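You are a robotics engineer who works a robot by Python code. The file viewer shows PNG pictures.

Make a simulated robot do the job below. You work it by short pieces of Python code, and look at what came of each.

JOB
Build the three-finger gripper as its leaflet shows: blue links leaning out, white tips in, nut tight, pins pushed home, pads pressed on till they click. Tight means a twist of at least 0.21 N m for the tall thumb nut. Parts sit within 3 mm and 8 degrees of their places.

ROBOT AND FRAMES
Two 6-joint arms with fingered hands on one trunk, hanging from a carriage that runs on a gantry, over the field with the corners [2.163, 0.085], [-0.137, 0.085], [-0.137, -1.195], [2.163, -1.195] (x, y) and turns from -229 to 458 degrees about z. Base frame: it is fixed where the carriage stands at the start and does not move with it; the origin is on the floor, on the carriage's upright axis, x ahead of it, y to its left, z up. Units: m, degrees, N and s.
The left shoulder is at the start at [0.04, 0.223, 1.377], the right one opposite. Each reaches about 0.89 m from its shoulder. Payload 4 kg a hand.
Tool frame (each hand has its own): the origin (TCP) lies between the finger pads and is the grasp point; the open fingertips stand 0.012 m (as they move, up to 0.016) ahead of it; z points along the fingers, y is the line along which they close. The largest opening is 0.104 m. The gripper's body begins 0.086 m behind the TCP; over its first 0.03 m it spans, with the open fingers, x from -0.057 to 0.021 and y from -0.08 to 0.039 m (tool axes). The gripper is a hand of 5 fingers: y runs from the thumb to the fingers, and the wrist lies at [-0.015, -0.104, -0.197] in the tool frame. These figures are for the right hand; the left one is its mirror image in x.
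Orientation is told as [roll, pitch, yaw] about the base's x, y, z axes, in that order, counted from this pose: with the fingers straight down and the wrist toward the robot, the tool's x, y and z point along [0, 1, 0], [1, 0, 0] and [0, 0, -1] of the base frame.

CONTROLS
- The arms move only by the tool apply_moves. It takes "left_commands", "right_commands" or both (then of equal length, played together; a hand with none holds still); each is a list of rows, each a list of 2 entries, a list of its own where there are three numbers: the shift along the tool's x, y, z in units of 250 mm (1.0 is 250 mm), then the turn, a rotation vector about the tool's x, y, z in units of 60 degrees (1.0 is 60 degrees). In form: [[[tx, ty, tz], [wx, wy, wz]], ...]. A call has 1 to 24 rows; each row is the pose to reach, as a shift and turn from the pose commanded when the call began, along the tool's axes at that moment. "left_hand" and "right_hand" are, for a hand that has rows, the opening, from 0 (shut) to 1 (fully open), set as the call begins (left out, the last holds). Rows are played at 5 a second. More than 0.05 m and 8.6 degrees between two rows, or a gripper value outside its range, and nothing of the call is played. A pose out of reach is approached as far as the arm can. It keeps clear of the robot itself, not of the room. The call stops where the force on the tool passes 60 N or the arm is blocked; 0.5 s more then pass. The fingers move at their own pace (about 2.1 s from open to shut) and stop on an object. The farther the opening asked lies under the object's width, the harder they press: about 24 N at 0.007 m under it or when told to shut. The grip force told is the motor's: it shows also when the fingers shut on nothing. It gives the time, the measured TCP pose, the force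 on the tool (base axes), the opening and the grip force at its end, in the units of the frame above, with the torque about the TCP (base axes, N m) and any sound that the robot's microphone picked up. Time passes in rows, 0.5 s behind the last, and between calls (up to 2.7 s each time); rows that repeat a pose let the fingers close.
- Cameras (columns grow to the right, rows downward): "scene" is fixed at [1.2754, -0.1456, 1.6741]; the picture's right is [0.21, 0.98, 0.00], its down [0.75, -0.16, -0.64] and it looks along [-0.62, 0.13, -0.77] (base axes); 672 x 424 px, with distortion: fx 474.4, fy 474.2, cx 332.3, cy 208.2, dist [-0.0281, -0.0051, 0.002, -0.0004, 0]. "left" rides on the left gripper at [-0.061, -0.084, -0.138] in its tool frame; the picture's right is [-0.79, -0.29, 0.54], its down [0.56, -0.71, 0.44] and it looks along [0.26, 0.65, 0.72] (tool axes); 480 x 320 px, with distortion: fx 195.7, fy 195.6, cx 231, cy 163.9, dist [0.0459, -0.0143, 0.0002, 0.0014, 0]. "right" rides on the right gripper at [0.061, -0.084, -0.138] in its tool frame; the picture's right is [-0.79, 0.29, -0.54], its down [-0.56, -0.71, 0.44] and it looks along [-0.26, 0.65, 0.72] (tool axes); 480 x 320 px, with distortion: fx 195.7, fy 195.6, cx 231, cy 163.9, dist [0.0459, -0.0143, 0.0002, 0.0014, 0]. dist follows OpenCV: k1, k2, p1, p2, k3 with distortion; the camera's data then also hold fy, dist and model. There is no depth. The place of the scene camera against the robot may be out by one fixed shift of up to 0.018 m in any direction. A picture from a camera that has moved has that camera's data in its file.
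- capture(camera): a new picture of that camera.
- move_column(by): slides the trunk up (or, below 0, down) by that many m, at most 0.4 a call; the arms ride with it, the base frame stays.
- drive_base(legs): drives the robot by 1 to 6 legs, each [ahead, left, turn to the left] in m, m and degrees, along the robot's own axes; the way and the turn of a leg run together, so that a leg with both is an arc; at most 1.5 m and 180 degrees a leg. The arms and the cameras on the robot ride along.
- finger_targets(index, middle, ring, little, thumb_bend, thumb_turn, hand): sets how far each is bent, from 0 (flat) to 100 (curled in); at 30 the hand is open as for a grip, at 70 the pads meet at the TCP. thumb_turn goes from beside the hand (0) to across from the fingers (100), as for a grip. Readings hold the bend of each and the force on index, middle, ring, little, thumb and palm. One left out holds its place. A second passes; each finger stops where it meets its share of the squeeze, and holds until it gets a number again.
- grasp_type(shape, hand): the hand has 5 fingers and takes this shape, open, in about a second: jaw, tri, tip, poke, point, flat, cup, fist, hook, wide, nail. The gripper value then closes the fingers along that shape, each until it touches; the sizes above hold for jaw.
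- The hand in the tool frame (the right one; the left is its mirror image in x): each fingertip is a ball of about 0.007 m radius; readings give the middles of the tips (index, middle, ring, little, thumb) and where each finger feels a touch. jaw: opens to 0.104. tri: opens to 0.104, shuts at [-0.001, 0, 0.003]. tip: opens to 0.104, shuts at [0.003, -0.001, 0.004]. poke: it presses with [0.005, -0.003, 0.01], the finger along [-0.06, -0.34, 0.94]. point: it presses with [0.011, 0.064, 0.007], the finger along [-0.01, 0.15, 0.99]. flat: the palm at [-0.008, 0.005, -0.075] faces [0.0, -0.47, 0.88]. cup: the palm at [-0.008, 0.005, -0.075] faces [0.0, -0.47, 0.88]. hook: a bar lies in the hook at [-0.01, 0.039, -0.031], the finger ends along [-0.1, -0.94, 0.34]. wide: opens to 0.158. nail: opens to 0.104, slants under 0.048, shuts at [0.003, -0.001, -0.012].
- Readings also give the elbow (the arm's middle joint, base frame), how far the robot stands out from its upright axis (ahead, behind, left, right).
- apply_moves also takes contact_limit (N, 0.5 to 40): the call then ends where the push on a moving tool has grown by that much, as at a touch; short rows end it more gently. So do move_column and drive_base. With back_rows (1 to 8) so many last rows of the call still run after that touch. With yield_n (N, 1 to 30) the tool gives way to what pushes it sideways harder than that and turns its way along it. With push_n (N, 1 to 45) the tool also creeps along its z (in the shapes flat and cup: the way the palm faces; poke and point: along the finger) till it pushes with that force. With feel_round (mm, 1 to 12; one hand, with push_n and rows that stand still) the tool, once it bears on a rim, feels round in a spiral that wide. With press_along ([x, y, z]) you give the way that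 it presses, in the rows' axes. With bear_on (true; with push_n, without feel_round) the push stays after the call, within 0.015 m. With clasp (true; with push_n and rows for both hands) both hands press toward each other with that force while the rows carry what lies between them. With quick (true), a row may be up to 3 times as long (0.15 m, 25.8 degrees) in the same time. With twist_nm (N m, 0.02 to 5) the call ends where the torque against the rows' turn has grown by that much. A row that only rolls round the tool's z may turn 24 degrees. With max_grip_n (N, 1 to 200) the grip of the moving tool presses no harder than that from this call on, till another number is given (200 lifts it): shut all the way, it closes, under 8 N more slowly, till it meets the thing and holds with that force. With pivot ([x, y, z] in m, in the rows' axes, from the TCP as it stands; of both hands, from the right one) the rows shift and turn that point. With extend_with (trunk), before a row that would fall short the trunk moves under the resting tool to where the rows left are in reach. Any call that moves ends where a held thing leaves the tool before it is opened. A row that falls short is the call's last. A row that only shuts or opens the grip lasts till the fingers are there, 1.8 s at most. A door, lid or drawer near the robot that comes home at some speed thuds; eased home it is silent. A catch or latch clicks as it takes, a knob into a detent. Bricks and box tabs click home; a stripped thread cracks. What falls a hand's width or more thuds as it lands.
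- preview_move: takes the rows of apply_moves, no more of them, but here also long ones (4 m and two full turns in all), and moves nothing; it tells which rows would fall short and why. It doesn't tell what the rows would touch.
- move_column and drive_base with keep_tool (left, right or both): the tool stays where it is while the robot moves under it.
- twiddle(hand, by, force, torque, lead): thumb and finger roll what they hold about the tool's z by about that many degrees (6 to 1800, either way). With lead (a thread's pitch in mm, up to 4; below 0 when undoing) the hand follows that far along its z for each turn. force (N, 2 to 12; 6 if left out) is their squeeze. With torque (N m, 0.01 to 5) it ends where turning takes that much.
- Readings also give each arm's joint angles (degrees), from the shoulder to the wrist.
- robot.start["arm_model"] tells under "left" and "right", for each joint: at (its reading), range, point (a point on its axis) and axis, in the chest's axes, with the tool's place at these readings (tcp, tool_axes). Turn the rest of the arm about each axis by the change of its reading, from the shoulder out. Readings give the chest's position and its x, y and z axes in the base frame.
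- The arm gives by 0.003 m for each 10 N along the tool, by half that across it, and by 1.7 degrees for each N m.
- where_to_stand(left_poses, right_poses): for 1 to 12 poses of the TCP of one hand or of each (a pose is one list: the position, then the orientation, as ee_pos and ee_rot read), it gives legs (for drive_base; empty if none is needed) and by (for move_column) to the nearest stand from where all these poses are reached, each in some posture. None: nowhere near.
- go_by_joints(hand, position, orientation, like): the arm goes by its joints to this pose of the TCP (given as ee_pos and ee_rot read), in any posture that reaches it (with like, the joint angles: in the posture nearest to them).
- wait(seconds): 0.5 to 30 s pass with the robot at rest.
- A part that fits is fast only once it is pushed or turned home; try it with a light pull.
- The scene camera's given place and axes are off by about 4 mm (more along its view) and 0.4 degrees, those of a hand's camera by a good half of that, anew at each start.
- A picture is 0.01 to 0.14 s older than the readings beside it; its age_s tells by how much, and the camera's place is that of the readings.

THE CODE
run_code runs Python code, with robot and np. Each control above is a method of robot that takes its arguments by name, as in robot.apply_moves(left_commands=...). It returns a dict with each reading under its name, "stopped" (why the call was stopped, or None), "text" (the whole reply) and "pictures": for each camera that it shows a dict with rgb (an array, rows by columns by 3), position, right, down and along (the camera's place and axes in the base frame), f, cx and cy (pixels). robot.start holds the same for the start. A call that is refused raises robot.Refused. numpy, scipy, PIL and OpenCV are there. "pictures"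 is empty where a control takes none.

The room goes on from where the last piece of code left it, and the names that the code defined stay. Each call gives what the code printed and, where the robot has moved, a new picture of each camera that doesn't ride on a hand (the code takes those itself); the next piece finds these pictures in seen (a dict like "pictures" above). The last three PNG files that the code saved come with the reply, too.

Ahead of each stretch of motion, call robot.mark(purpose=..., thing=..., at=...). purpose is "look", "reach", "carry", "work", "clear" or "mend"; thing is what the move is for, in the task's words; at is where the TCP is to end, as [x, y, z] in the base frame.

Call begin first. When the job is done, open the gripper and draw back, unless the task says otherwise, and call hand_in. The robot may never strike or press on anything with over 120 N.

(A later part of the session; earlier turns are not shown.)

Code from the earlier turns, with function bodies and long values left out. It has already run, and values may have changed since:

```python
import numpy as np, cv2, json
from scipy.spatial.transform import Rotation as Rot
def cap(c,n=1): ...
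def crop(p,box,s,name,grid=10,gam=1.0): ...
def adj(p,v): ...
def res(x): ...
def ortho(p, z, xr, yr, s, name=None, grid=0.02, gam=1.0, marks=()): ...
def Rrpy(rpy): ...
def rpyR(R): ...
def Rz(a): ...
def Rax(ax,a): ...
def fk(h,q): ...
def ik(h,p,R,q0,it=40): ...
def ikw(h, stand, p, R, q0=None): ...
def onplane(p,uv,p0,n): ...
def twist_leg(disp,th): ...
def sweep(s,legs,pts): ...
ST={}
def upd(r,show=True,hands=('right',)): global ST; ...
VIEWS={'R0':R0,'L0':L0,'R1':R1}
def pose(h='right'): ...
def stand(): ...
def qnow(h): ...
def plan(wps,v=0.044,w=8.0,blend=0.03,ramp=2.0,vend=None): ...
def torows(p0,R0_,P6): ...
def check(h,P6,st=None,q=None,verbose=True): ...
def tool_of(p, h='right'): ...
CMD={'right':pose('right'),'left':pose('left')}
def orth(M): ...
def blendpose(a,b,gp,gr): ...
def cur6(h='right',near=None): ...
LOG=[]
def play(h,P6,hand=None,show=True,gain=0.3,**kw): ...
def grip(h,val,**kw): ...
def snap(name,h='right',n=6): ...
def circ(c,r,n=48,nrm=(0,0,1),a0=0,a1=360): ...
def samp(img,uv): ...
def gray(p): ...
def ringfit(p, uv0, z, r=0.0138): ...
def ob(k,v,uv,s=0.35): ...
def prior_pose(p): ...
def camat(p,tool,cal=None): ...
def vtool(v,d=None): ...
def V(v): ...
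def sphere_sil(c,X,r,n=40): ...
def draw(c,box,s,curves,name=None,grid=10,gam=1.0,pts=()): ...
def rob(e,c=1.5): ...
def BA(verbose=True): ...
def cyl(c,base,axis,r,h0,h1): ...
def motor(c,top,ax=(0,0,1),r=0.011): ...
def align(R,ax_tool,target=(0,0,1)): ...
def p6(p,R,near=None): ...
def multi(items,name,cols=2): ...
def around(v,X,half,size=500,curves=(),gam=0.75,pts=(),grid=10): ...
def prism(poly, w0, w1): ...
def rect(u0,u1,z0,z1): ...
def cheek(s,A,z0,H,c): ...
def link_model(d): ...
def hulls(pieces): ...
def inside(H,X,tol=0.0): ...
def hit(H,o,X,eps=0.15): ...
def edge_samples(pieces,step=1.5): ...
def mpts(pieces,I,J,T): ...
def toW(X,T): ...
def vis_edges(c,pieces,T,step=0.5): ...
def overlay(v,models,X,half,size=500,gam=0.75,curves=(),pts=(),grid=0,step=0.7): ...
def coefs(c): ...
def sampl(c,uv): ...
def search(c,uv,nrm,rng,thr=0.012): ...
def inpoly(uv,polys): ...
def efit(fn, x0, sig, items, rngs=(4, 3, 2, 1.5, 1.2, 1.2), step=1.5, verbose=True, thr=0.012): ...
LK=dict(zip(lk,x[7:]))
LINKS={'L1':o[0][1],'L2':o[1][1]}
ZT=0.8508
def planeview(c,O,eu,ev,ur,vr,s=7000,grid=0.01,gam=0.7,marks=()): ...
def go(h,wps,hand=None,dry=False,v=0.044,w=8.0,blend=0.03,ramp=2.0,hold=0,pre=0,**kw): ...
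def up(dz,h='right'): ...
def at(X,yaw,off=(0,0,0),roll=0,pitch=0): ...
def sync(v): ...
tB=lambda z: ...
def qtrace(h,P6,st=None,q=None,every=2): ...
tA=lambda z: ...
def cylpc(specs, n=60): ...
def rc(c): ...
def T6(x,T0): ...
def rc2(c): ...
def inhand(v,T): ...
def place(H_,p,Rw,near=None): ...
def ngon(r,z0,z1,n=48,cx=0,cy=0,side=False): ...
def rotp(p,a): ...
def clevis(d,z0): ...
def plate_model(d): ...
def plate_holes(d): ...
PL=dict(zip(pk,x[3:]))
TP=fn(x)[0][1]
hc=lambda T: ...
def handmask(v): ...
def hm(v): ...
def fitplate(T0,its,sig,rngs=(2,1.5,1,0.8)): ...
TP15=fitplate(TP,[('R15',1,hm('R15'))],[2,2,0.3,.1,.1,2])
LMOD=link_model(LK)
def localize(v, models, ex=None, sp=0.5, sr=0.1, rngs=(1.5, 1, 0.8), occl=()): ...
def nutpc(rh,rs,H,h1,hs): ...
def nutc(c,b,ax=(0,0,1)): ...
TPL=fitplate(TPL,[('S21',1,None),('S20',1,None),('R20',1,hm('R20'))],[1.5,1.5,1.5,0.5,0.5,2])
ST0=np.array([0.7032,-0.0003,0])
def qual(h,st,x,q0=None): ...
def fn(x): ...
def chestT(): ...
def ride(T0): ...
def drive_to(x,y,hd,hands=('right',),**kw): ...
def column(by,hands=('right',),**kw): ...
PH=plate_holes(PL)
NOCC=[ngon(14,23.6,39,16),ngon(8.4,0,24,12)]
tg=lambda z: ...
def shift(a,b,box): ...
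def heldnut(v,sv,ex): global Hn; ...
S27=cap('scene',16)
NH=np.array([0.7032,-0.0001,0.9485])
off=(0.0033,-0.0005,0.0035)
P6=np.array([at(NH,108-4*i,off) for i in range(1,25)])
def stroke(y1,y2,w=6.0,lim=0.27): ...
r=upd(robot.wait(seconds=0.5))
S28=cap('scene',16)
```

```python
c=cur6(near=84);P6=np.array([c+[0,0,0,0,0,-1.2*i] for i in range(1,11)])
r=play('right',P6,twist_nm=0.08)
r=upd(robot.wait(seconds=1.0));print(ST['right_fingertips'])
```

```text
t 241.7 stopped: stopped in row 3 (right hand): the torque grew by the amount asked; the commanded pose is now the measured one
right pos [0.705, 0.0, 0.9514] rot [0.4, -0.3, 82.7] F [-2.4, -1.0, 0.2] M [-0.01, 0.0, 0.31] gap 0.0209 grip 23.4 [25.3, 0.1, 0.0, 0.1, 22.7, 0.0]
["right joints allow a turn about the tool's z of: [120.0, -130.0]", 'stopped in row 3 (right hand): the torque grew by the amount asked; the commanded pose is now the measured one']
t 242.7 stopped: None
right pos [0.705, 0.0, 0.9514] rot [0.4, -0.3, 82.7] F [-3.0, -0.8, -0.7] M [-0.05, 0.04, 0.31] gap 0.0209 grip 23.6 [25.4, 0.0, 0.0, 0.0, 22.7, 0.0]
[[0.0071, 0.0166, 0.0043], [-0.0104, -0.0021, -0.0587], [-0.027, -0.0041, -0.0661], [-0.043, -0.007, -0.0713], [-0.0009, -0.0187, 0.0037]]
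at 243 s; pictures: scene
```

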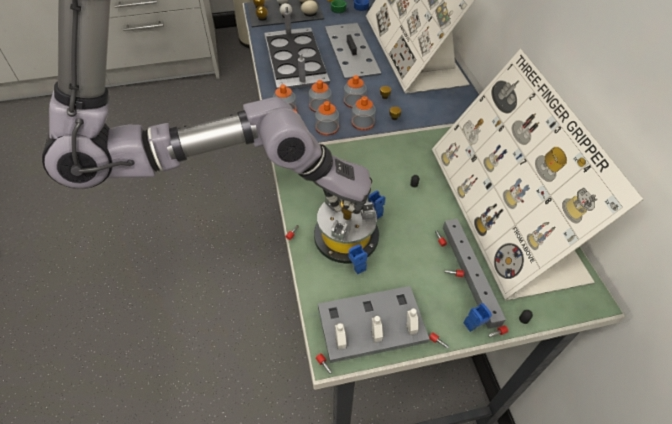

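```python
robot.mark(purpose='clear',thing='thumb nut',at=up(0.04)[:3].tolist())
grip('right',0.36,show=False)
go('right',[up(0.04)],show=False)
r=upd(robot.grasp_type(shape='tri',hand='right'))
R29=snap('R29');S29=cap('scene',16);VIEWS['S29']=S29
best=[]
for u0,p0 in((15,(948,174.5)),(195,(948,174.5))):
    f=lambda x:[(LMOD,(np.array([x[0]/1e3,x[1]/1e3,ZT]),Rz(x[2])))]
    x,sd=efit(f,[*p0,u0],[3,3,6],[(0,V(v),1,None) for v in('S0','L0','R20','R18','R10')],rngs=(3,2,1.5,1));print(x.round(1),sd.round(2));best.append(f(x)[0])
multi([overlay(v,[b],(0.95,0.178,0.885),0.048,480) for b in best for v in('S0','R20','R10')],'a.png',3)
```

```text
rows 3 ik err 0.0mm margin 15 maxdq 4 elbow z 1.16 qend [-29.  13. 129.   1. -63.  18.]
t 246.1 stopped: None
right pos [0.7056, -0.0006, 0.9915] rot [0.3, -0.3, 82.3] F [0.2, -0.2, 0.0] M [0.0, 0.01, -0.01] gap 0.0953 grip 0.1 [0.0, 0.0, 0.1, 0.0, 0.0, 0.0]
n/med [(263, 0.18), (248, 0.23), (294, 0.23), (279, 0.25), (239, 0.19)]
[948.9 175.9  15.5] [0.17 0.11 0.5 ]
n/med [(232, 0.35), (203, 0.36), (261, 0.34), (268, 0.36), (232, 0.45)]
[949.3 175.8 202.5] [0.29 0.16 0.63]
at 246 s; pictures: scene, a.png
```

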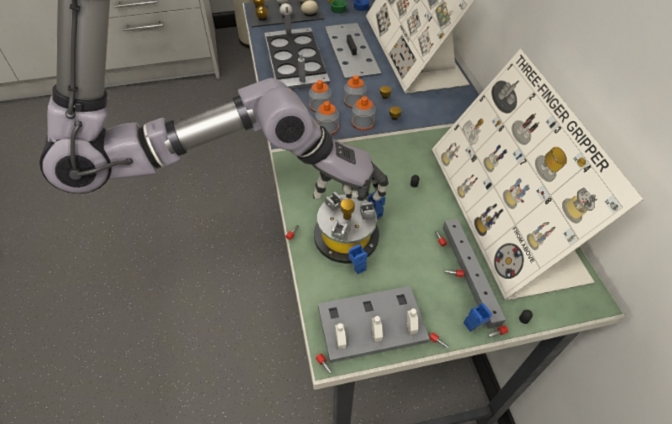

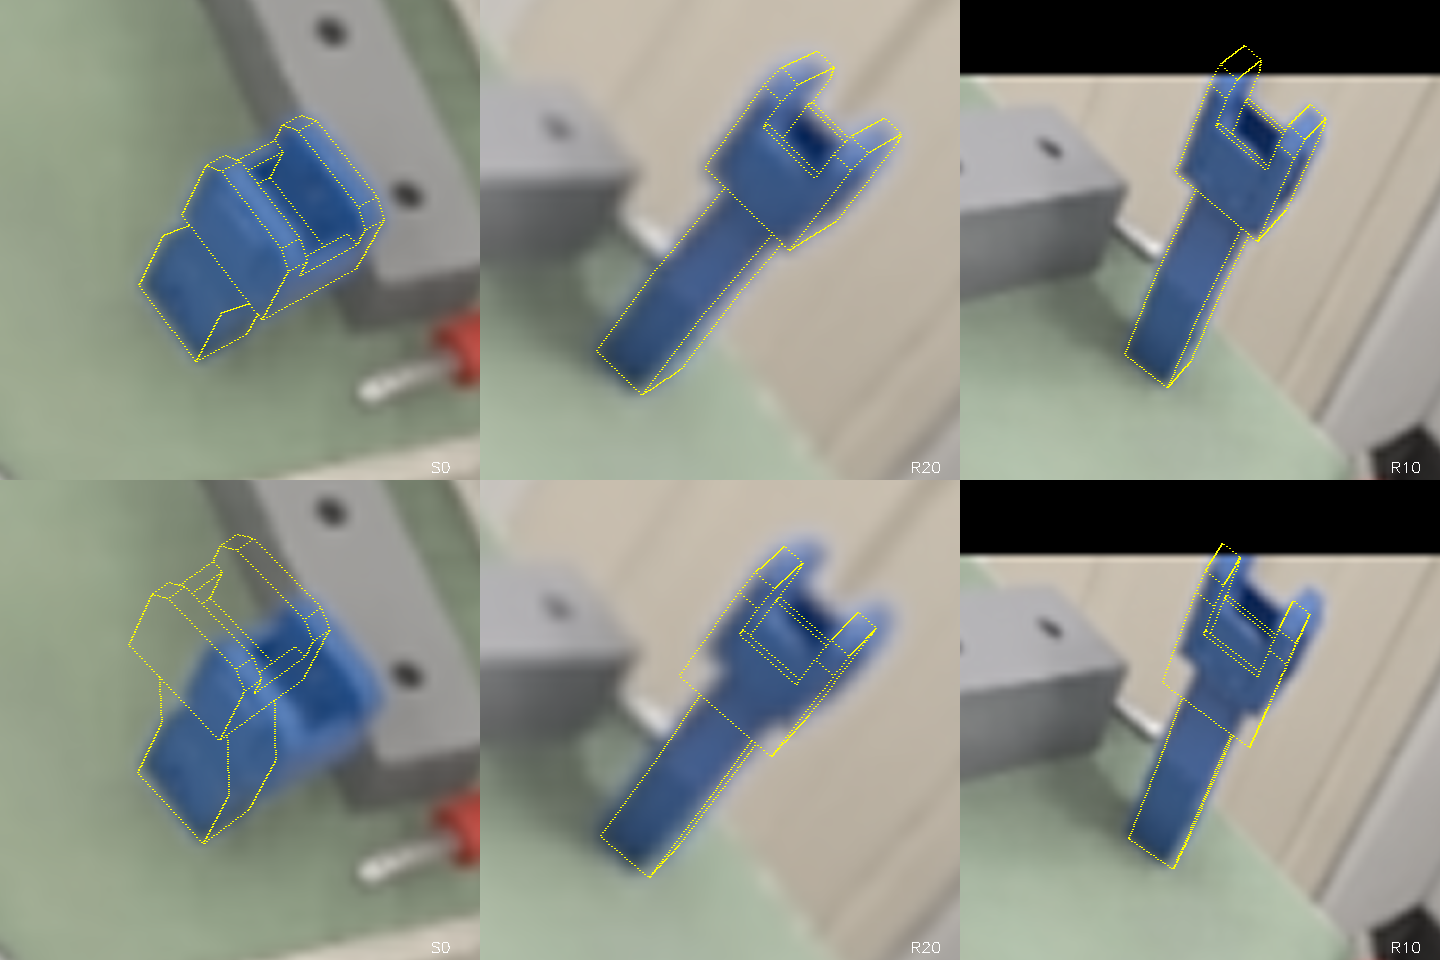

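```python
LINKS['L3']=best[0][1]
TPL=fitplate(TPL,[('S29',1,[[(300,170),(390,170),(385,200),(365,203),(355,218),(338,218),(335,200),(300,205)]]),('R29',1,hm('R29'))],[1,1,1,0.3,0.3,2]);print(TPL[0],Rot.from_matrix(TPL[1]).as_euler('xyz',degrees=True))
def face(v,T,a,w,ur,zr,s=14000):
    Rr=T[1]@Rz(a);O=T[0]+Rr[:,1]*w/1e3
    o=planeview(V(v),O,Rr[:,0],-Rr[:,2],np.array(ur)/1e3,(-zr[1]/1e3,-zr[0]/1e3),s,grid=0.005,gam=0.6);cv2.putText(o,v,(o.shape[1]-50,o.shape[0]-8),0,0.5,(255,255,255),1);return o
multi([face('R4',TP,240,12.3,(25,59),(3,35)),face('R16',TP15,120,12.3,(25,59),(3,35)),face('R5',TP,0,-13.8,(25,59),(3,35)),
       face('R5',LINKS['L1'],0,7.4,(-9,25),(44,76)),face('R5',LINKS['L1'],0,-13.7,(-9,25),(44,76)),face('R0',LINKS['L1'],0,-7,(-17,17),(-3,29))],'a.png',3)
```

```text
n/med [(626, 0.2), (35, 0.17), (615, 0.21), (43, 0.31)]
[-0.33  0.1  -0.41  0.16 -0.05 -0.95] [0.09 0.09 0.18 0.17 0.19 0.1 ]
[ 7.02772618e-01 -4.21036407e-04  9.07304743e-01] [-7.80746369e-02  1.30439437e-02 -3.25932212e+01]
at 246 s; pictures: a.png
```

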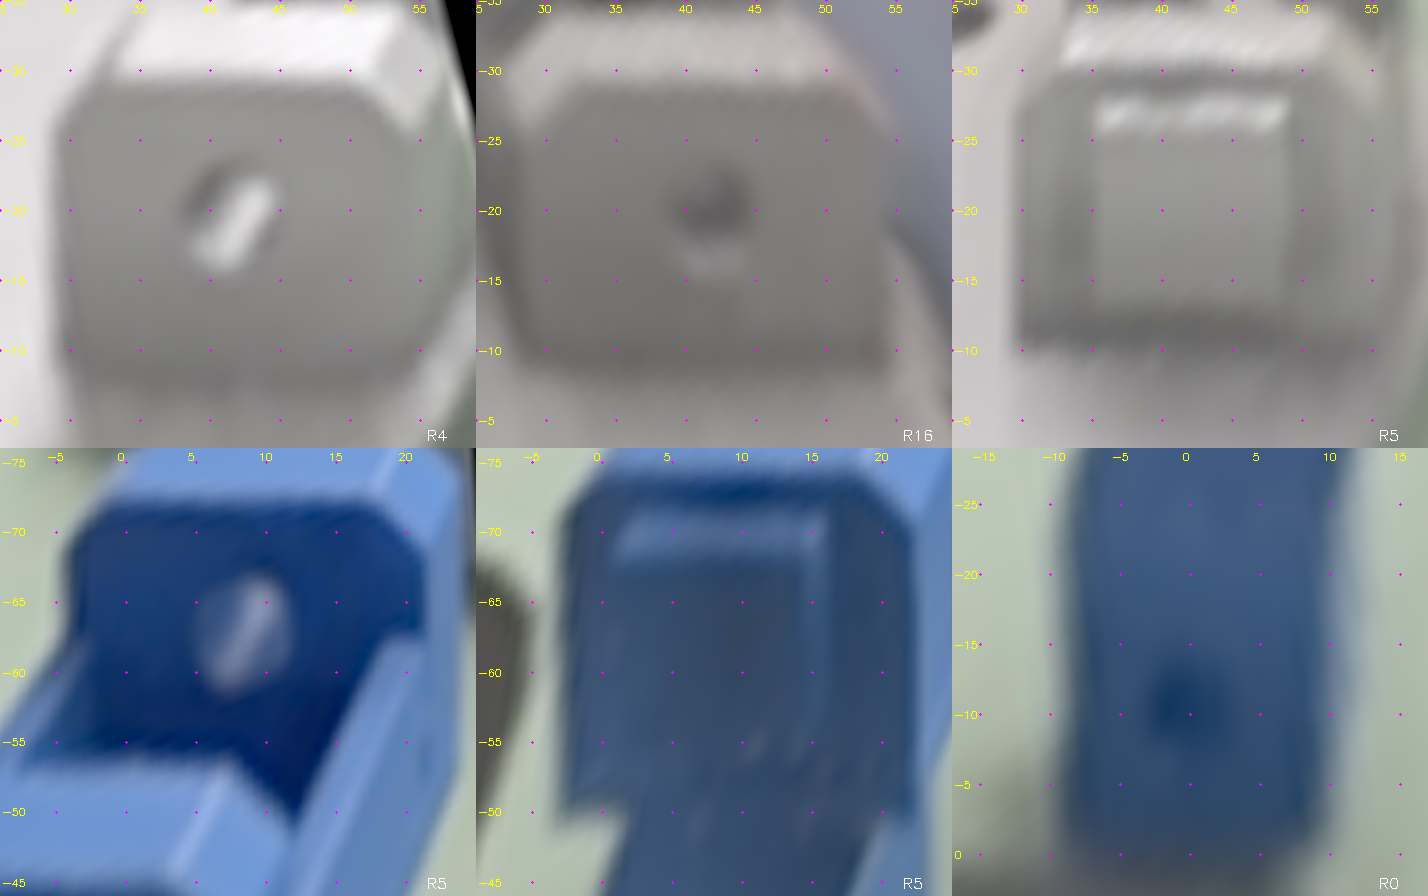

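```python
LMOD=link_model(LK)+[prism(rect(LK['s']-7,LK['s']+7,55,69),-LK['B']-1.6,-LK['B'])]
PMOD=plate_model(PL)+[rotp(prism(rect(35,49,13,27),-PL['B']-1.6,-PL['B']),a) for a in(0,120,240)]
def ang(T): return np.degrees(np.arctan2(T[1][1,0],T[1][0,0]))
def lgrasp(T,rel,zl,near):
    y=ang(T)+rel;y=(y-near+180)%360-180+near
    return at(toW(np.array([[LK['s'],0,zl]]),T)[0],y,(-0.0015,-0.0005,0.0036))
gL=lgrasp(LINKS['L1'],180,58.5,100);print(gL)
robot.mark(purpose='reach',thing='blue link',at=gL[:3].tolist())
go('right',[gL+[0,0,0.078,0,0,0],gL+[0,0,0.034,0,0,0]],hand=0.39,v=0.022,w=4,blend=0.03,hold=1)
R30=snap('R30');sync_=vtool('R30')[0]-LOG[-1][1][0]
def fitobj(mod,T0,its,sig,rngs=(2,1.5,1,0.8)):
    x,sd=efit(lambda x:[(mod,T6(x,T0))],np.zeros(6),sig,[(0,V(v),w,ex) for v,w,ex in its],rngs=rngs);print('fit',x.round(2),sd.round(2));return T6(x,T0)
TL=fitobj(LMOD,LINKS['L1'],[('R30',1,hm('R30'))],[2,2,0.5,.1,.1,2])
multi([overlay('R30',[(LMOD,TL),(PMOD,TPL)],TL[0]+[0,0,0.05],0.065,800)],'a.png',1);print(ST['right_fingertips'])
```

```text
[7.91779730e-01 1.66917462e-04 9.13004380e-01 0.00000000e+00
 0.00000000e+00 1.05938523e+02]
rows 10 ik err 0.0mm margin 16 maxdq 9 elbow z 1.16 qend [-34.  45. 115.  35. -38.   4.]
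t 248.3 stopped: None
right pos [0.7918, -0.0006, 0.9475] rot [0.3, -0.1, 105.2] F [-0.1, -0.2, -0.1] M [0.02, -0.01, 0.02] gap 0.041 grip 0.1 [0.0, 0.0, 0.0, 0.0, 0.0, 0.0]
["right joints allow a turn about the tool's z of: [140.0, -110.0]"]
  meas-cmd mm [ 0.  -0.8  0.5]
n/med [(275, 0.18)]
fit [-0.77 -0.31 -0.05  0.   -0.    0.16] [0.16 0.28 0.45 0.1  0.09 0.45]
[[0.0087, 0.0269, 0.0038], [-0.0098, 0.027, 0.0042], [-0.0269, -0.0069, -0.0552], [-0.0419, -0.0097, -0.0623], [0.0, -0.0284, 0.0028]]
at 248 s; pictures: scene, a.png
```

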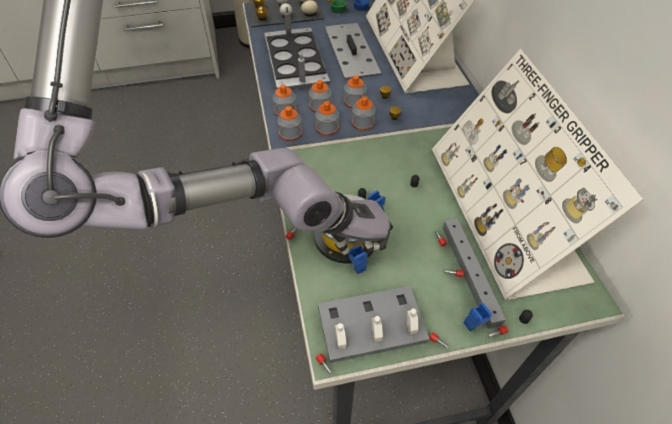

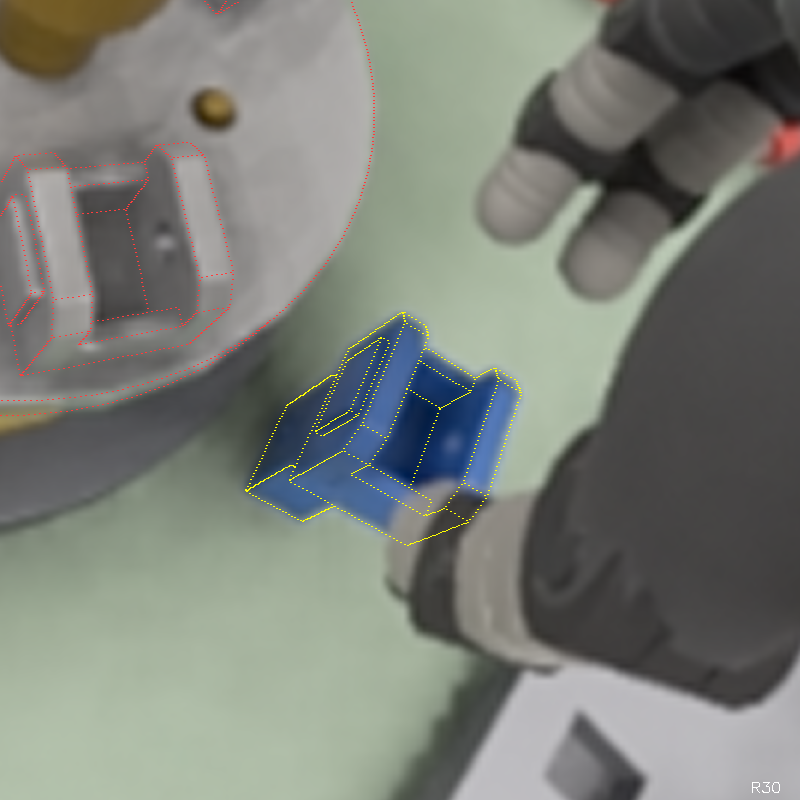

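```python
CMD['right']=blendpose(CMD['right'],vtool('R30'),0.7,0.8)
gL=lgrasp(TL,180,58.5,100)
go('right',[gL],v=0.013)
grip('right',0,max_grip_n=12);print(ST['right_fingertips'])
R31=snap('R31')
TL1=fitobj(LMOD,TL,[('R31',1,hm('R31'))],[2,2,0.5,2,2,2]);Hl=inhand('R31',TL1);print(Hl[0])
multi([overlay('R31',[(LMOD,TL1),(PMOD,TPL)],TL[0]+[0,0,0.04],0.055,800)],'a.png',1)
```

```text
rows 5 ik err 0.0mm margin 30 maxdq 3 elbow z 1.22 qend [-31.  38. 109.  37. -38.  -5.]
t 249.7 stopped: None
right pos [0.7911, 0.0004, 0.9136] rot [-0.1, 0.1, 106.2] F [-0.4, -0.3, -0.3] M [0.0, -0.01, 0.01] gap 0.0412 grip 0.1 [0.0, 0.0, 0.0, 0.0, 0.1, 0.0]
["right joints allow a turn about the tool's z of: [150.0, -110.0]"]
  meas-cmd mm [0.1 0.5 0.6]
t 251.0 stopped: None
right pos [0.7912, 0.0002, 0.9137] rot [-0.1, 0.1, 106.2] F [-0.8, -0.9, 0.0] M [0.01, 0.01, -0.01] gap 0.0236 grip 11.8 [2.3, 2.1, 0.0, 0.0, 4.4, 0.0]
["right joints allow a turn about the tool's z of: [150.0, -110.0]"]
  meas-cmd mm [0.1 0.2 0.6]
[[0.0064, 0.0172, 0.004], [-0.0099, 0.017, 0.0041], [-0.026, -0.0065, -0.0555], [-0.0419, -0.0097, -0.0623], [0.0, -0.0204, 0.0026]]
n/med [(173, 0.16)]
fit [ 0.15  0.21  0.06  0.76  0.42 -0.33] [0.22 0.37 0.48 0.34 0.26 0.6 ]
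[-0.00132308  0.00775242  0.06275761]
at 251 s; pictures: scene, a.png
```

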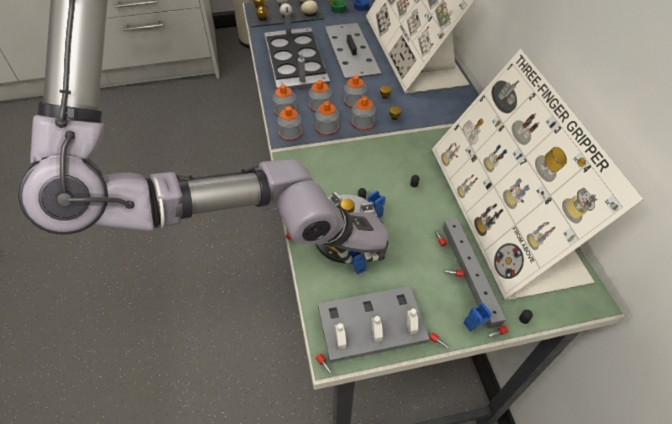

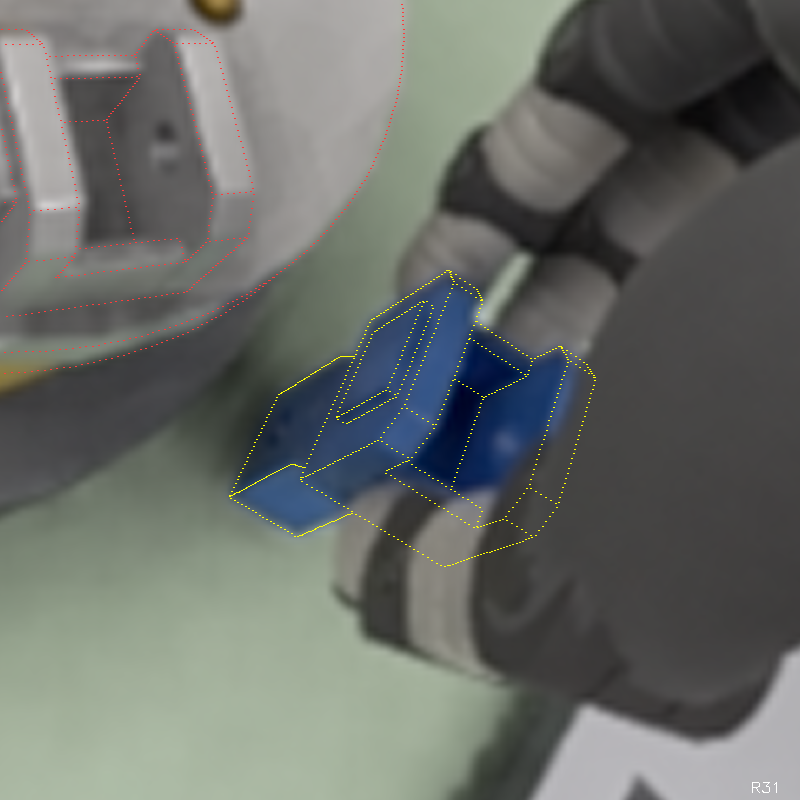

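```python
def slot(i,dz=0):
    th=ang(TPL)+120*i;return (TPL[0]+Rz(th)@[0.042,0,0.010+dz],Rz(th))
robot.mark(purpose='carry',thing='blue link',at=place(Hl,*slot(0),near=148)[:3].tolist())
tg=lambda dz:place(Hl,*slot(0,dz),near=148)
a=up(0.103);a[5]=cur6(near=106)[5]
go('right',[a,tg(0.037),tg(0.025)],v=0.028,w=7,blend=0.015);print(ST['right_fingertips'])
NUTT=(np.array([0.7031,-0.0001,0.9153]),np.eye(3))
PLACED=[]
def held(v,mod,H_,sv=None,sex=None,sig=(1.2,1.2,1.0,2.5,2.5,2.5),refs=None,half=0.05,rngs=(2,1.5,1,0.8),focus=None):
    t,R=vtool(v);T0=(t+R@H_[0],R@H_[1])
    refs=[(PMOD,TPL),(PH,TPL)] if refs is None else refs
    occ=[(NOCC,NUTT)]+PLACED
    localize(v,refs,occl=[(mod,T0)]+[o for o in occ if not any(o[1] is r_[1] for r_ in refs)])
    t,R=vtool(v);T0=(t+R@H_[0],R@H_[1])
    its=[(v,1,hm(v))]+([(sv,1,sex)] if sv else [])
    T=fitobj(mod,T0,its,sig,rngs);f=T[0]+[0,0,0.01] if focus is None else focus
    ims=[overlay(v,[(mod,T)]+[r_ for r_ in refs if not callable(r_[0])],f,half,750)]
    if sv: ims.append(overlay(sv,[(mod,T)]+[r_ for r_ in refs if not callable(r_[0])],f,half*1.2,750,grid=10))
    multi(ims,'a.png',len(ims))
    return T,inhand(v,T)
def err(T,Tt): 
    e=Tt[1].T@(T[0]-Tt[0])*1e3;r_=np.degrees(Rot.from_matrix(Tt[1].T@T[1]).as_rotvec());print('err in slot frame mm',e.round(2),'deg',r_.round(2));return e
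def sscene(name,n=16): VIEWS[name]=cap('scene',n);return VIEWS[name]
R32=snap('R32');sscene('S32')
T,Hl2=held('R32',LMOD,Hl,'S32');err(T,slot(0));print(Hl2[0])
```

```text
rows 12 ik err 3.0mm margin 1 maxdq 44 elbow z 1.23 qend [-64.  96. 121.  29.  -1.  16.]
Traceback (most recent call last):
  File "code63", line 7, in <module>
    go('right',[a,tg(0.037),tg(0.025)],v=0.028,w=7,blend=0.015);print(ST['right_fingertips'])
    ~~^^^^^^^^^^^^^^^^^^^^^^^^^^^^^^^^^^^^^^^^^^^^^^^^^^^^^^^^^
  File "code24", line 13, in go
    assert me<0.002,'ik'
           ^^^^^^^^
AssertionError: ik
at 251 s; pictures: none, as the robot has not moved
```

```python
def pathq(h,st,P6,q0=None):
    q=q0;worst=99;dq=0
    for i,x in enumerate(P6):
        s,q2,pts=qual(h,st,x,q)
        if q is not None and i>0: dq=max(dq,np.abs(q2-q).max())
        q=q2;worst=min(worst,s)
    return round(worst),round(dq)
s=stand()
for cz in(1.52,1.55,1.58):
    st=(s[0],s[1],s[2],cz)
    print(cz,pathq('right',st,plan([a,tg(0.037),tg(0)],0.028,7)),
      pathq('right',st,plan([tg(0.03),[0.668,0.071,1.01,0,0,205.5],[0.668,0.071,0.92,0,0,205.5]],0.028,7)),
      pathq('right',st,plan([[0.668,0.071,1.04,0,0,205.5],[0.659,-0.023,1.03,0,0,118],[0.659,-0.023,0.985,0,0,118]],0.028,7)),
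      [pathq('right',(xs,ys,90,cz),plan([[0.957,0.178,0.92,0,0,105],[0.957,0.178,1.03,0,0,105],[0.705,0.05,1.03,0,0,177],[0.705,0.05,0.985,0,0,177]],0.04,8)) for xs,ys in((0.385,-0.33),(0.45,-0.27),(0.5,-0.3))])
```

```text
1.52 (22, 9) (2, 9) (-9, 6) [(6, 18), (23, 8), (15, 8)]
1.55 (23, 9) (5, 8) (2, 6) [(-1151, 161), (25, 9), (18, 9)]
1.58 (23, 8) (9, 8) (5, 6) [(-34, 22), (22, 11), (22, 11)]
at 251 s; pictures: none, as the robot has not moved
```

```python
column(0.10)
go('right',[tg(0.035),tg(0.025)],v=0.028,w=7,blend=0.008);print(ST['right_fingertips'])
NUTT=(np.array([0.7031,-0.0001,0.9153]),np.eye(3))
PLACED=[]
def held(v,mod,H_,sv=None,sex=None,sig=(1.2,1.2,1.0,2.5,2.5,2.5),refs=None,half=0.05,rngs=(2,1.5,1,0.8),focus=None):
    t,R=vtool(v);T0=(t+R@H_[0],R@H_[1])
    refs=[(PMOD,TPL),(PH,TPL)] if refs is None else refs
    occ=[(NOCC,NUTT)]+PLACED
    localize(v,refs,occl=[(mod,T0)]+[o for o in occ if not any(o[1] is r_[1] for r_ in refs)])
    t,R=vtool(v);T0=(t+R@H_[0],R@H_[1])
    its=[(v,1,hm(v))]+([(sv,1,sex)] if sv else [])
    T=fitobj(mod,T0,its,sig,rngs);f=T[0]+[0,0,0.01] if focus is None else focus
    ims=[overlay(v,[(mod,T)]+[r_ for r_ in refs if not callable(r_[0])],f,half,750)]
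    if sv: ims.append(overlay(sv,[(mod,T)]+[r_ for r_ in refs if not callable(r_[0])],f,half*1.2,750,grid=10))
    multi(ims,'a.png',len(ims))
    return T,inhand(v,T)
def err(T,Tt): 
    e=Tt[1].T@(T[0]-Tt[0])*1e3;r_=np.degrees(Rot.from_matrix(Tt[1].T@T[1]).as_rotvec());print('err in slot frame mm',e.round(2),'deg',r_.round(2));return e
def sscene(name,n=16): VIEWS[name]=cap('scene',n);return VIEWS[name]
R32=snap('R32');sscene('S32')
T,Hl2=held('R32',LMOD,Hl,'S32');err(T,slot(0));print(Hl2[0])
```

```text
t 252.8 stopped: None
right pos [0.7905, -0.0004, 1.012] rot [-0.1, 0.1, 106.2] F [-0.1, -1.0, 0.0] M [0.03, -0.01, -0.01] gap 0.022 grip 12.0 [5.7, 6.0, 0.0, 0.0, 11.7, 0.1]
stand [ 0.3841 -0.3295 90.4412  1.5671] [array([ 0.2, -0.3, -2.3])]
rows 8 ik err 0.0mm margin 33 maxdq 9 elbow z 1.32 qend [-25.  40. 109.  66. -56. -57.]
t 254.8 stopped: None
right pos [0.7438, -0.0283, 1.0028] rot [-0.1, 1.0, 147.9] F [-0.9, -0.7, -1.2] M [-0.03, 0.01, 0.0] gap 0.022 grip 12.3 [5.8, 6.1, 0.0, 0.0, 11.7, 0.0]
["right joints allow a turn about the tool's z of: [200.0, -70.0]"]
  meas-cmd mm [ 0.9 -0.3 -2.4]
[[0.0064, 0.0172, 0.004], [-0.0104, 0.0164, 0.0042], [-0.0271, -0.0053, -0.064], [-0.0428, -0.0078, -0.0697], [-0.0008, -0.0201, 0.0023]]
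n/med [(538, 0.19), (21, 0.2)]
R32 tool shift mm/deg [ 0.43  0.1  -0.07  0.01 -0.03  0.  ] sd [0.22 0.23 0.39 0.1  0.09 0.09]
n/med [(166, 0.18), (265, 0.31)]
fit [-0.22 -1.96  0.29 -1.81 -0.09 -1.4 ] [0.22 0.3  0.38 0.28 0.27 0.61]
err in slot frame mm [ 1.85 -1.82 23.63] deg [-1.64 -1.07 -1.38]
[0.00045331 0.00689468 0.0624729 ]
at 255 s; pictures: scene, a.png
```

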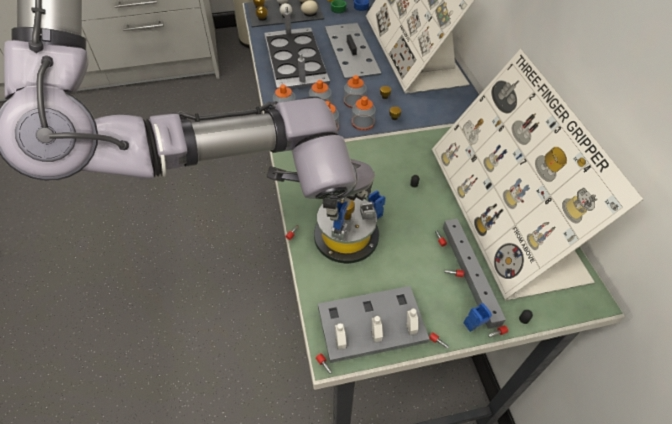

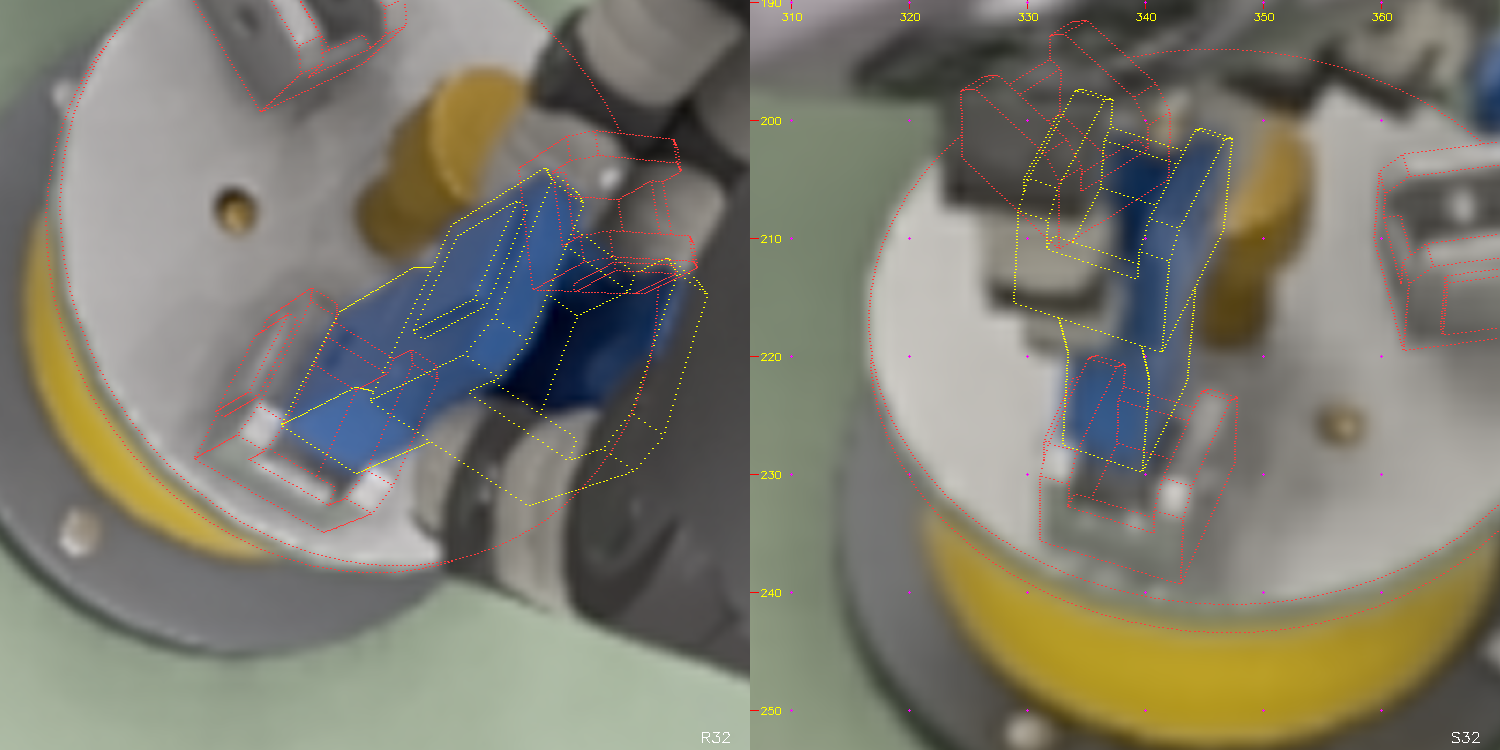

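```python
def corr(v,T,Tt,gain=0.9,h='right'):
    # command that moves the held part from T (seen in view v) to Tt, as a step from the commanded pose
    t,R=vtool(v);dR=Tt[1]@T[1].T;tn=Tt[0]+dR@(t-T[0]);c=CMD[h]
    ax=Tt[1][:,2];d=tn-t
    return p6(c[0]+d,dR@c[1],cur6(h)[5])
Hl=Hl2;CMD['right']=vtool('R32')
r=go('right',[corr('R32',T,slot(0,0.0225)),corr('R32',T,slot(0,-0.005))],v=0.003,w=1.5,ramp=0,blend=0.0005,contact_limit=3)
R33=snap('R33');sscene('S33')
T,Hl2=held('R33',LMOD,Hl,'S33');err(T,slot(0));print(Hl2[0])
```

```text
rows 11 ik err 0.1mm margin 36 maxdq 2 elbow z 1.30 qend [-23.  36. 103.  67. -56. -66.]
t 256.2 stopped: stopped in row 5 (right hand): the force on the tool changed by as much as was asked; the commanded pose now lies on the row's line, as far along as the tool got
right pos [0.7429, -0.0266, 1.0002] rot [-1.9, 0.0, 149.1] F [0.3, -0.2, -0.6] M [-0.01, -0.03, -0.03] gap 0.0227 grip 12.3 [4.8, 6.4, 0.0, 0.0, 11.2, 0.1]
["right joints allow a turn about the tool's z of: [200.0, -70.0]", "stopped in row 5 (right hand): the force on the tool changed by as much as was asked; the commanded pose now lies on the row's line, as far along as the tool got"]
n/med [(546, 0.19), (21, 0.2)]
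R33 tool shift mm/deg [ 0.02 -0.26  0.13 -0.01  0.02 -0.  ] sd [0.21 0.23 0.39 0.1  0.09 0.09]
n/med [(163, 0.2), (259, 0.22)]
fit [ 1.28  0.93  1.19  1.37 -0.56  0.01] [0.25 0.32 0.38 0.32 0.3  0.58]
err in slot frame mm [-0.32  1.93 21.5 ] deg [ 1.52  0.28 -0.13]
[-0.00104448  0.00627095  0.06133599]
at 256 s; pictures: scene, a.png
```

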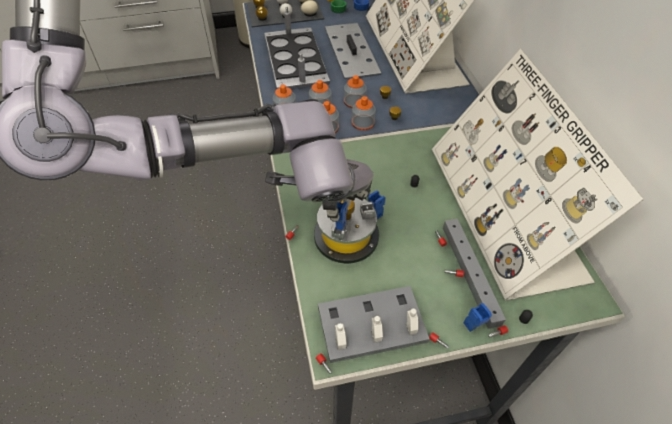

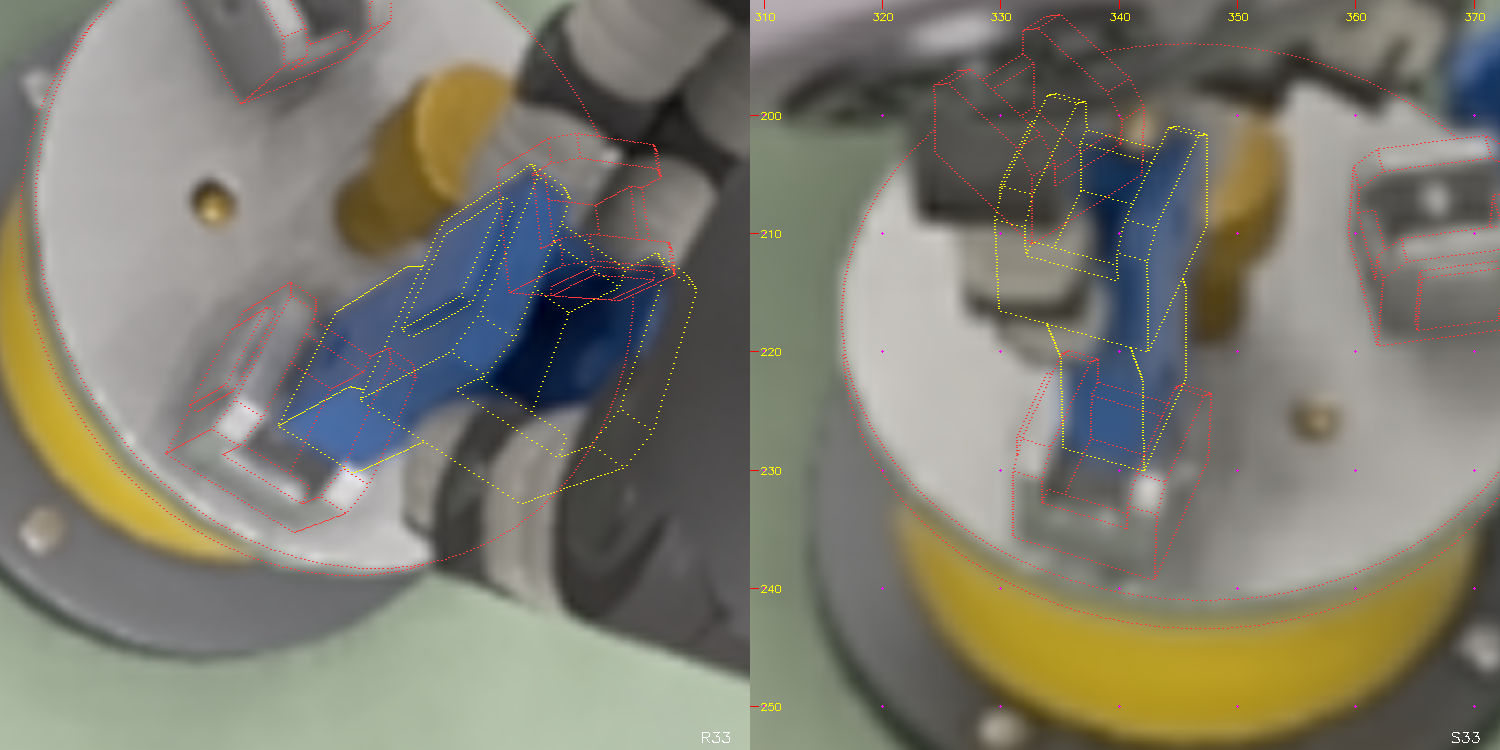

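```python
print(R32['tips'][[0,1,4]],R33['tips'][[0,1,4]])
Hl=Hl2;CMD['right']=(vtool('R33')[0],CMD['right'][1])
def mid(T,Tt,g,dz):
    b=blendpose(T,Tt,g,g);return (np.r_[b[0][:2],Tt[0][2]+dz],b[1])
r=go('right',[corr('R33',T,mid(T,slot(0),0.85,0.0215)),corr('R33',T,mid(T,slot(0),0.85,-0.005))],v=0.003,w=1.5,ramp=0,blend=0.0005,contact_limit=4)
R34=snap('R34');sscene('S34')
T,Hl2=held('R34',LMOD,Hl,'S34');err(T,slot(0));print(Hl2[0])
```

```text
[[ 0.0064  0.0172  0.004 ]
 [-0.0104  0.0164  0.0042]
 [-0.0008 -0.0201  0.0023]] [[ 0.0071  0.0157  0.004 ]
 [-0.0097  0.0161  0.0036]
 [-0.0001 -0.021   0.0029]]
rows 10 ik err 0.0mm margin 37 maxdq 2 elbow z 1.30 qend [-22.  36. 102.  67. -57. -66.]
t 259.0 stopped: stopped in row 10 (right hand): the force on the tool changed by as much as was asked; the commanded pose now lies on the row's line, as far along as the tool got
right pos [0.7435, -0.0281, 0.9782] rot [-1.0, 0.2, 149.3] F [0.0, -1.4, 1.4] M [-0.04, 0.0, 0.03] gap 0.0224 grip 12.1 [5.0, 6.4, 0.0, 0.0, 11.4, 0.0]
["right joints allow a turn about the tool's z of: [210.0, -80.0]", "stopped in row 10 (right hand): the force on the tool changed by as much as was asked; the commanded pose now lies on the row's line, as far along as the tool got"]
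n/med [(476, 0.21), (20, 0.19)]
R34 tool shift mm/deg [-0.26  0.63  0.44  0.02  0.03 -0.05] sd [0.22 0.22 0.38 0.1  0.09 0.09]
n/med [(149, 0.2), (267, 0.27)]
fit [-0.63 -0.33 -0.26 -0.65  0.2   0.47] [0.27 0.29 0.4  0.28 0.34 0.65]
err in slot frame mm [ 0.05  0.61 -0.25] deg [-0.08 -0.11  0.49]
[-0.00043241  0.00664154  0.06158251]
at 259 s; pictures: scene, a.png
```

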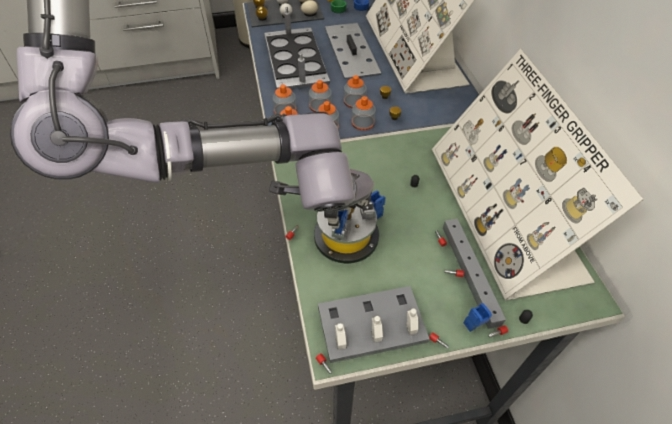

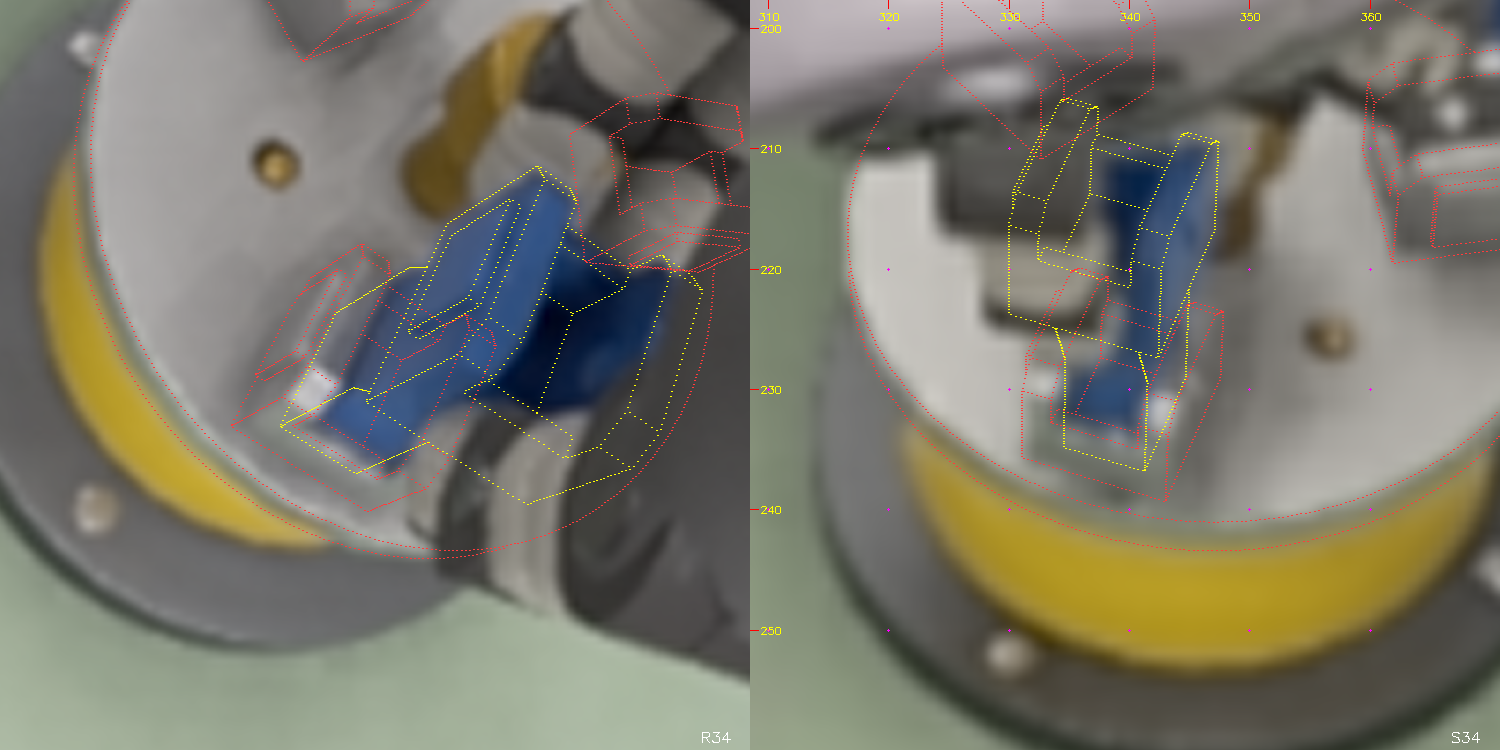

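```python
PLACED.append((LMOD,slot(0)))
def lgrasp(T,rel,zl,near,w=0):
    y=ang(T)+rel;y=(y-near+180)%360-180+near
    return at(toW(np.array([[LK['s'],w,zl]]),T)[0],y,(-0.0015,-0.0007,0.0036))
robot.mark(purpose='clear',thing='blue link',at=up(0.04)[:3].tolist())
grip('right',0.39,show=False)
gL=lgrasp(LINKS['L2'],-90,65.5,200,-0.7);print(gL)
robot.mark(purpose='reach',thing='blue link',at=gL[:3].tolist())
a=up(0.042);a[5]=cur6(near=150)[5]
go('right',[a,gL+[0,0,0.085,0,0,-8],gL+[0,0,0.032,0,0,0]],v=0.03,w=7,blend=0.015)
R35=snap('R35');sscene('S35')
TL=fitobj(LMOD,LINKS['L2'],[('R35',1,hm('R35'))],[2,2,0.5,.1,.1,2])
T1p=fitobj(LMOD,slot(0),[('S35',1,None)],[0.5,0.5,0.5,2,2,2]);err(T1p,slot(0))
multi([overlay('R35',[(LMOD,TL),(PMOD,TPL)],TL[0]+[0,0,0.05],0.065,750),overlay('S35',[(LMOD,T1p),(PMOD,TPL)],T1p[0]+[0,0,0.03],0.065,750)],'a.png',2);print(ST['right_fingertips'])
```

```text
[6.68133948e-01 6.92417989e-02 9.20004380e-01 0.00000000e+00
 0.00000000e+00 2.05481438e+02]
rows 12 ik err 0.0mm margin 11 maxdq 9 elbow z 1.25 qend [  16.   12.   66.   43. -101. -119.]
t 263.4 stopped: None
right pos [0.667, 0.0697, 0.9507] rot [-0.1, 0.1, -154.5] F [-0.8, -0.2, 0.1] M [0.03, -0.02, 0.02] gap 0.0413 grip 0.1 [0.0, 0.0, 0.1, 0.0, 0.1, 0.1]
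["right joints allow a turn about the tool's z of: [280.0, -50.0]"]
  meas-cmd mm [-1.1  0.5 -1.3]
n/med [(221, 0.17)]
fit [-0.14 -0.24 -0.02 -0.01 -0.02  0.31] [0.28 0.15 0.44 0.09 0.09 0.47]
n/med [(300, 0.23)]
fit [ 0.05  0.15 -0.01 -0.42  0.49  0.55] [0.45 0.35 0.47 0.41 0.5  1.13]
err in slot frame mm [-0.04  0.16 -0.01] deg [-0.62  0.18  0.55]
[[0.0083, 0.0273, 0.0038], [-0.01, 0.0277, 0.0035], [-0.0257, -0.0071, -0.056], [-0.0422, -0.0101, -0.0617], [0.0003, -0.0284, 0.0024]]
at 263 s; pictures: scene, a.png
```

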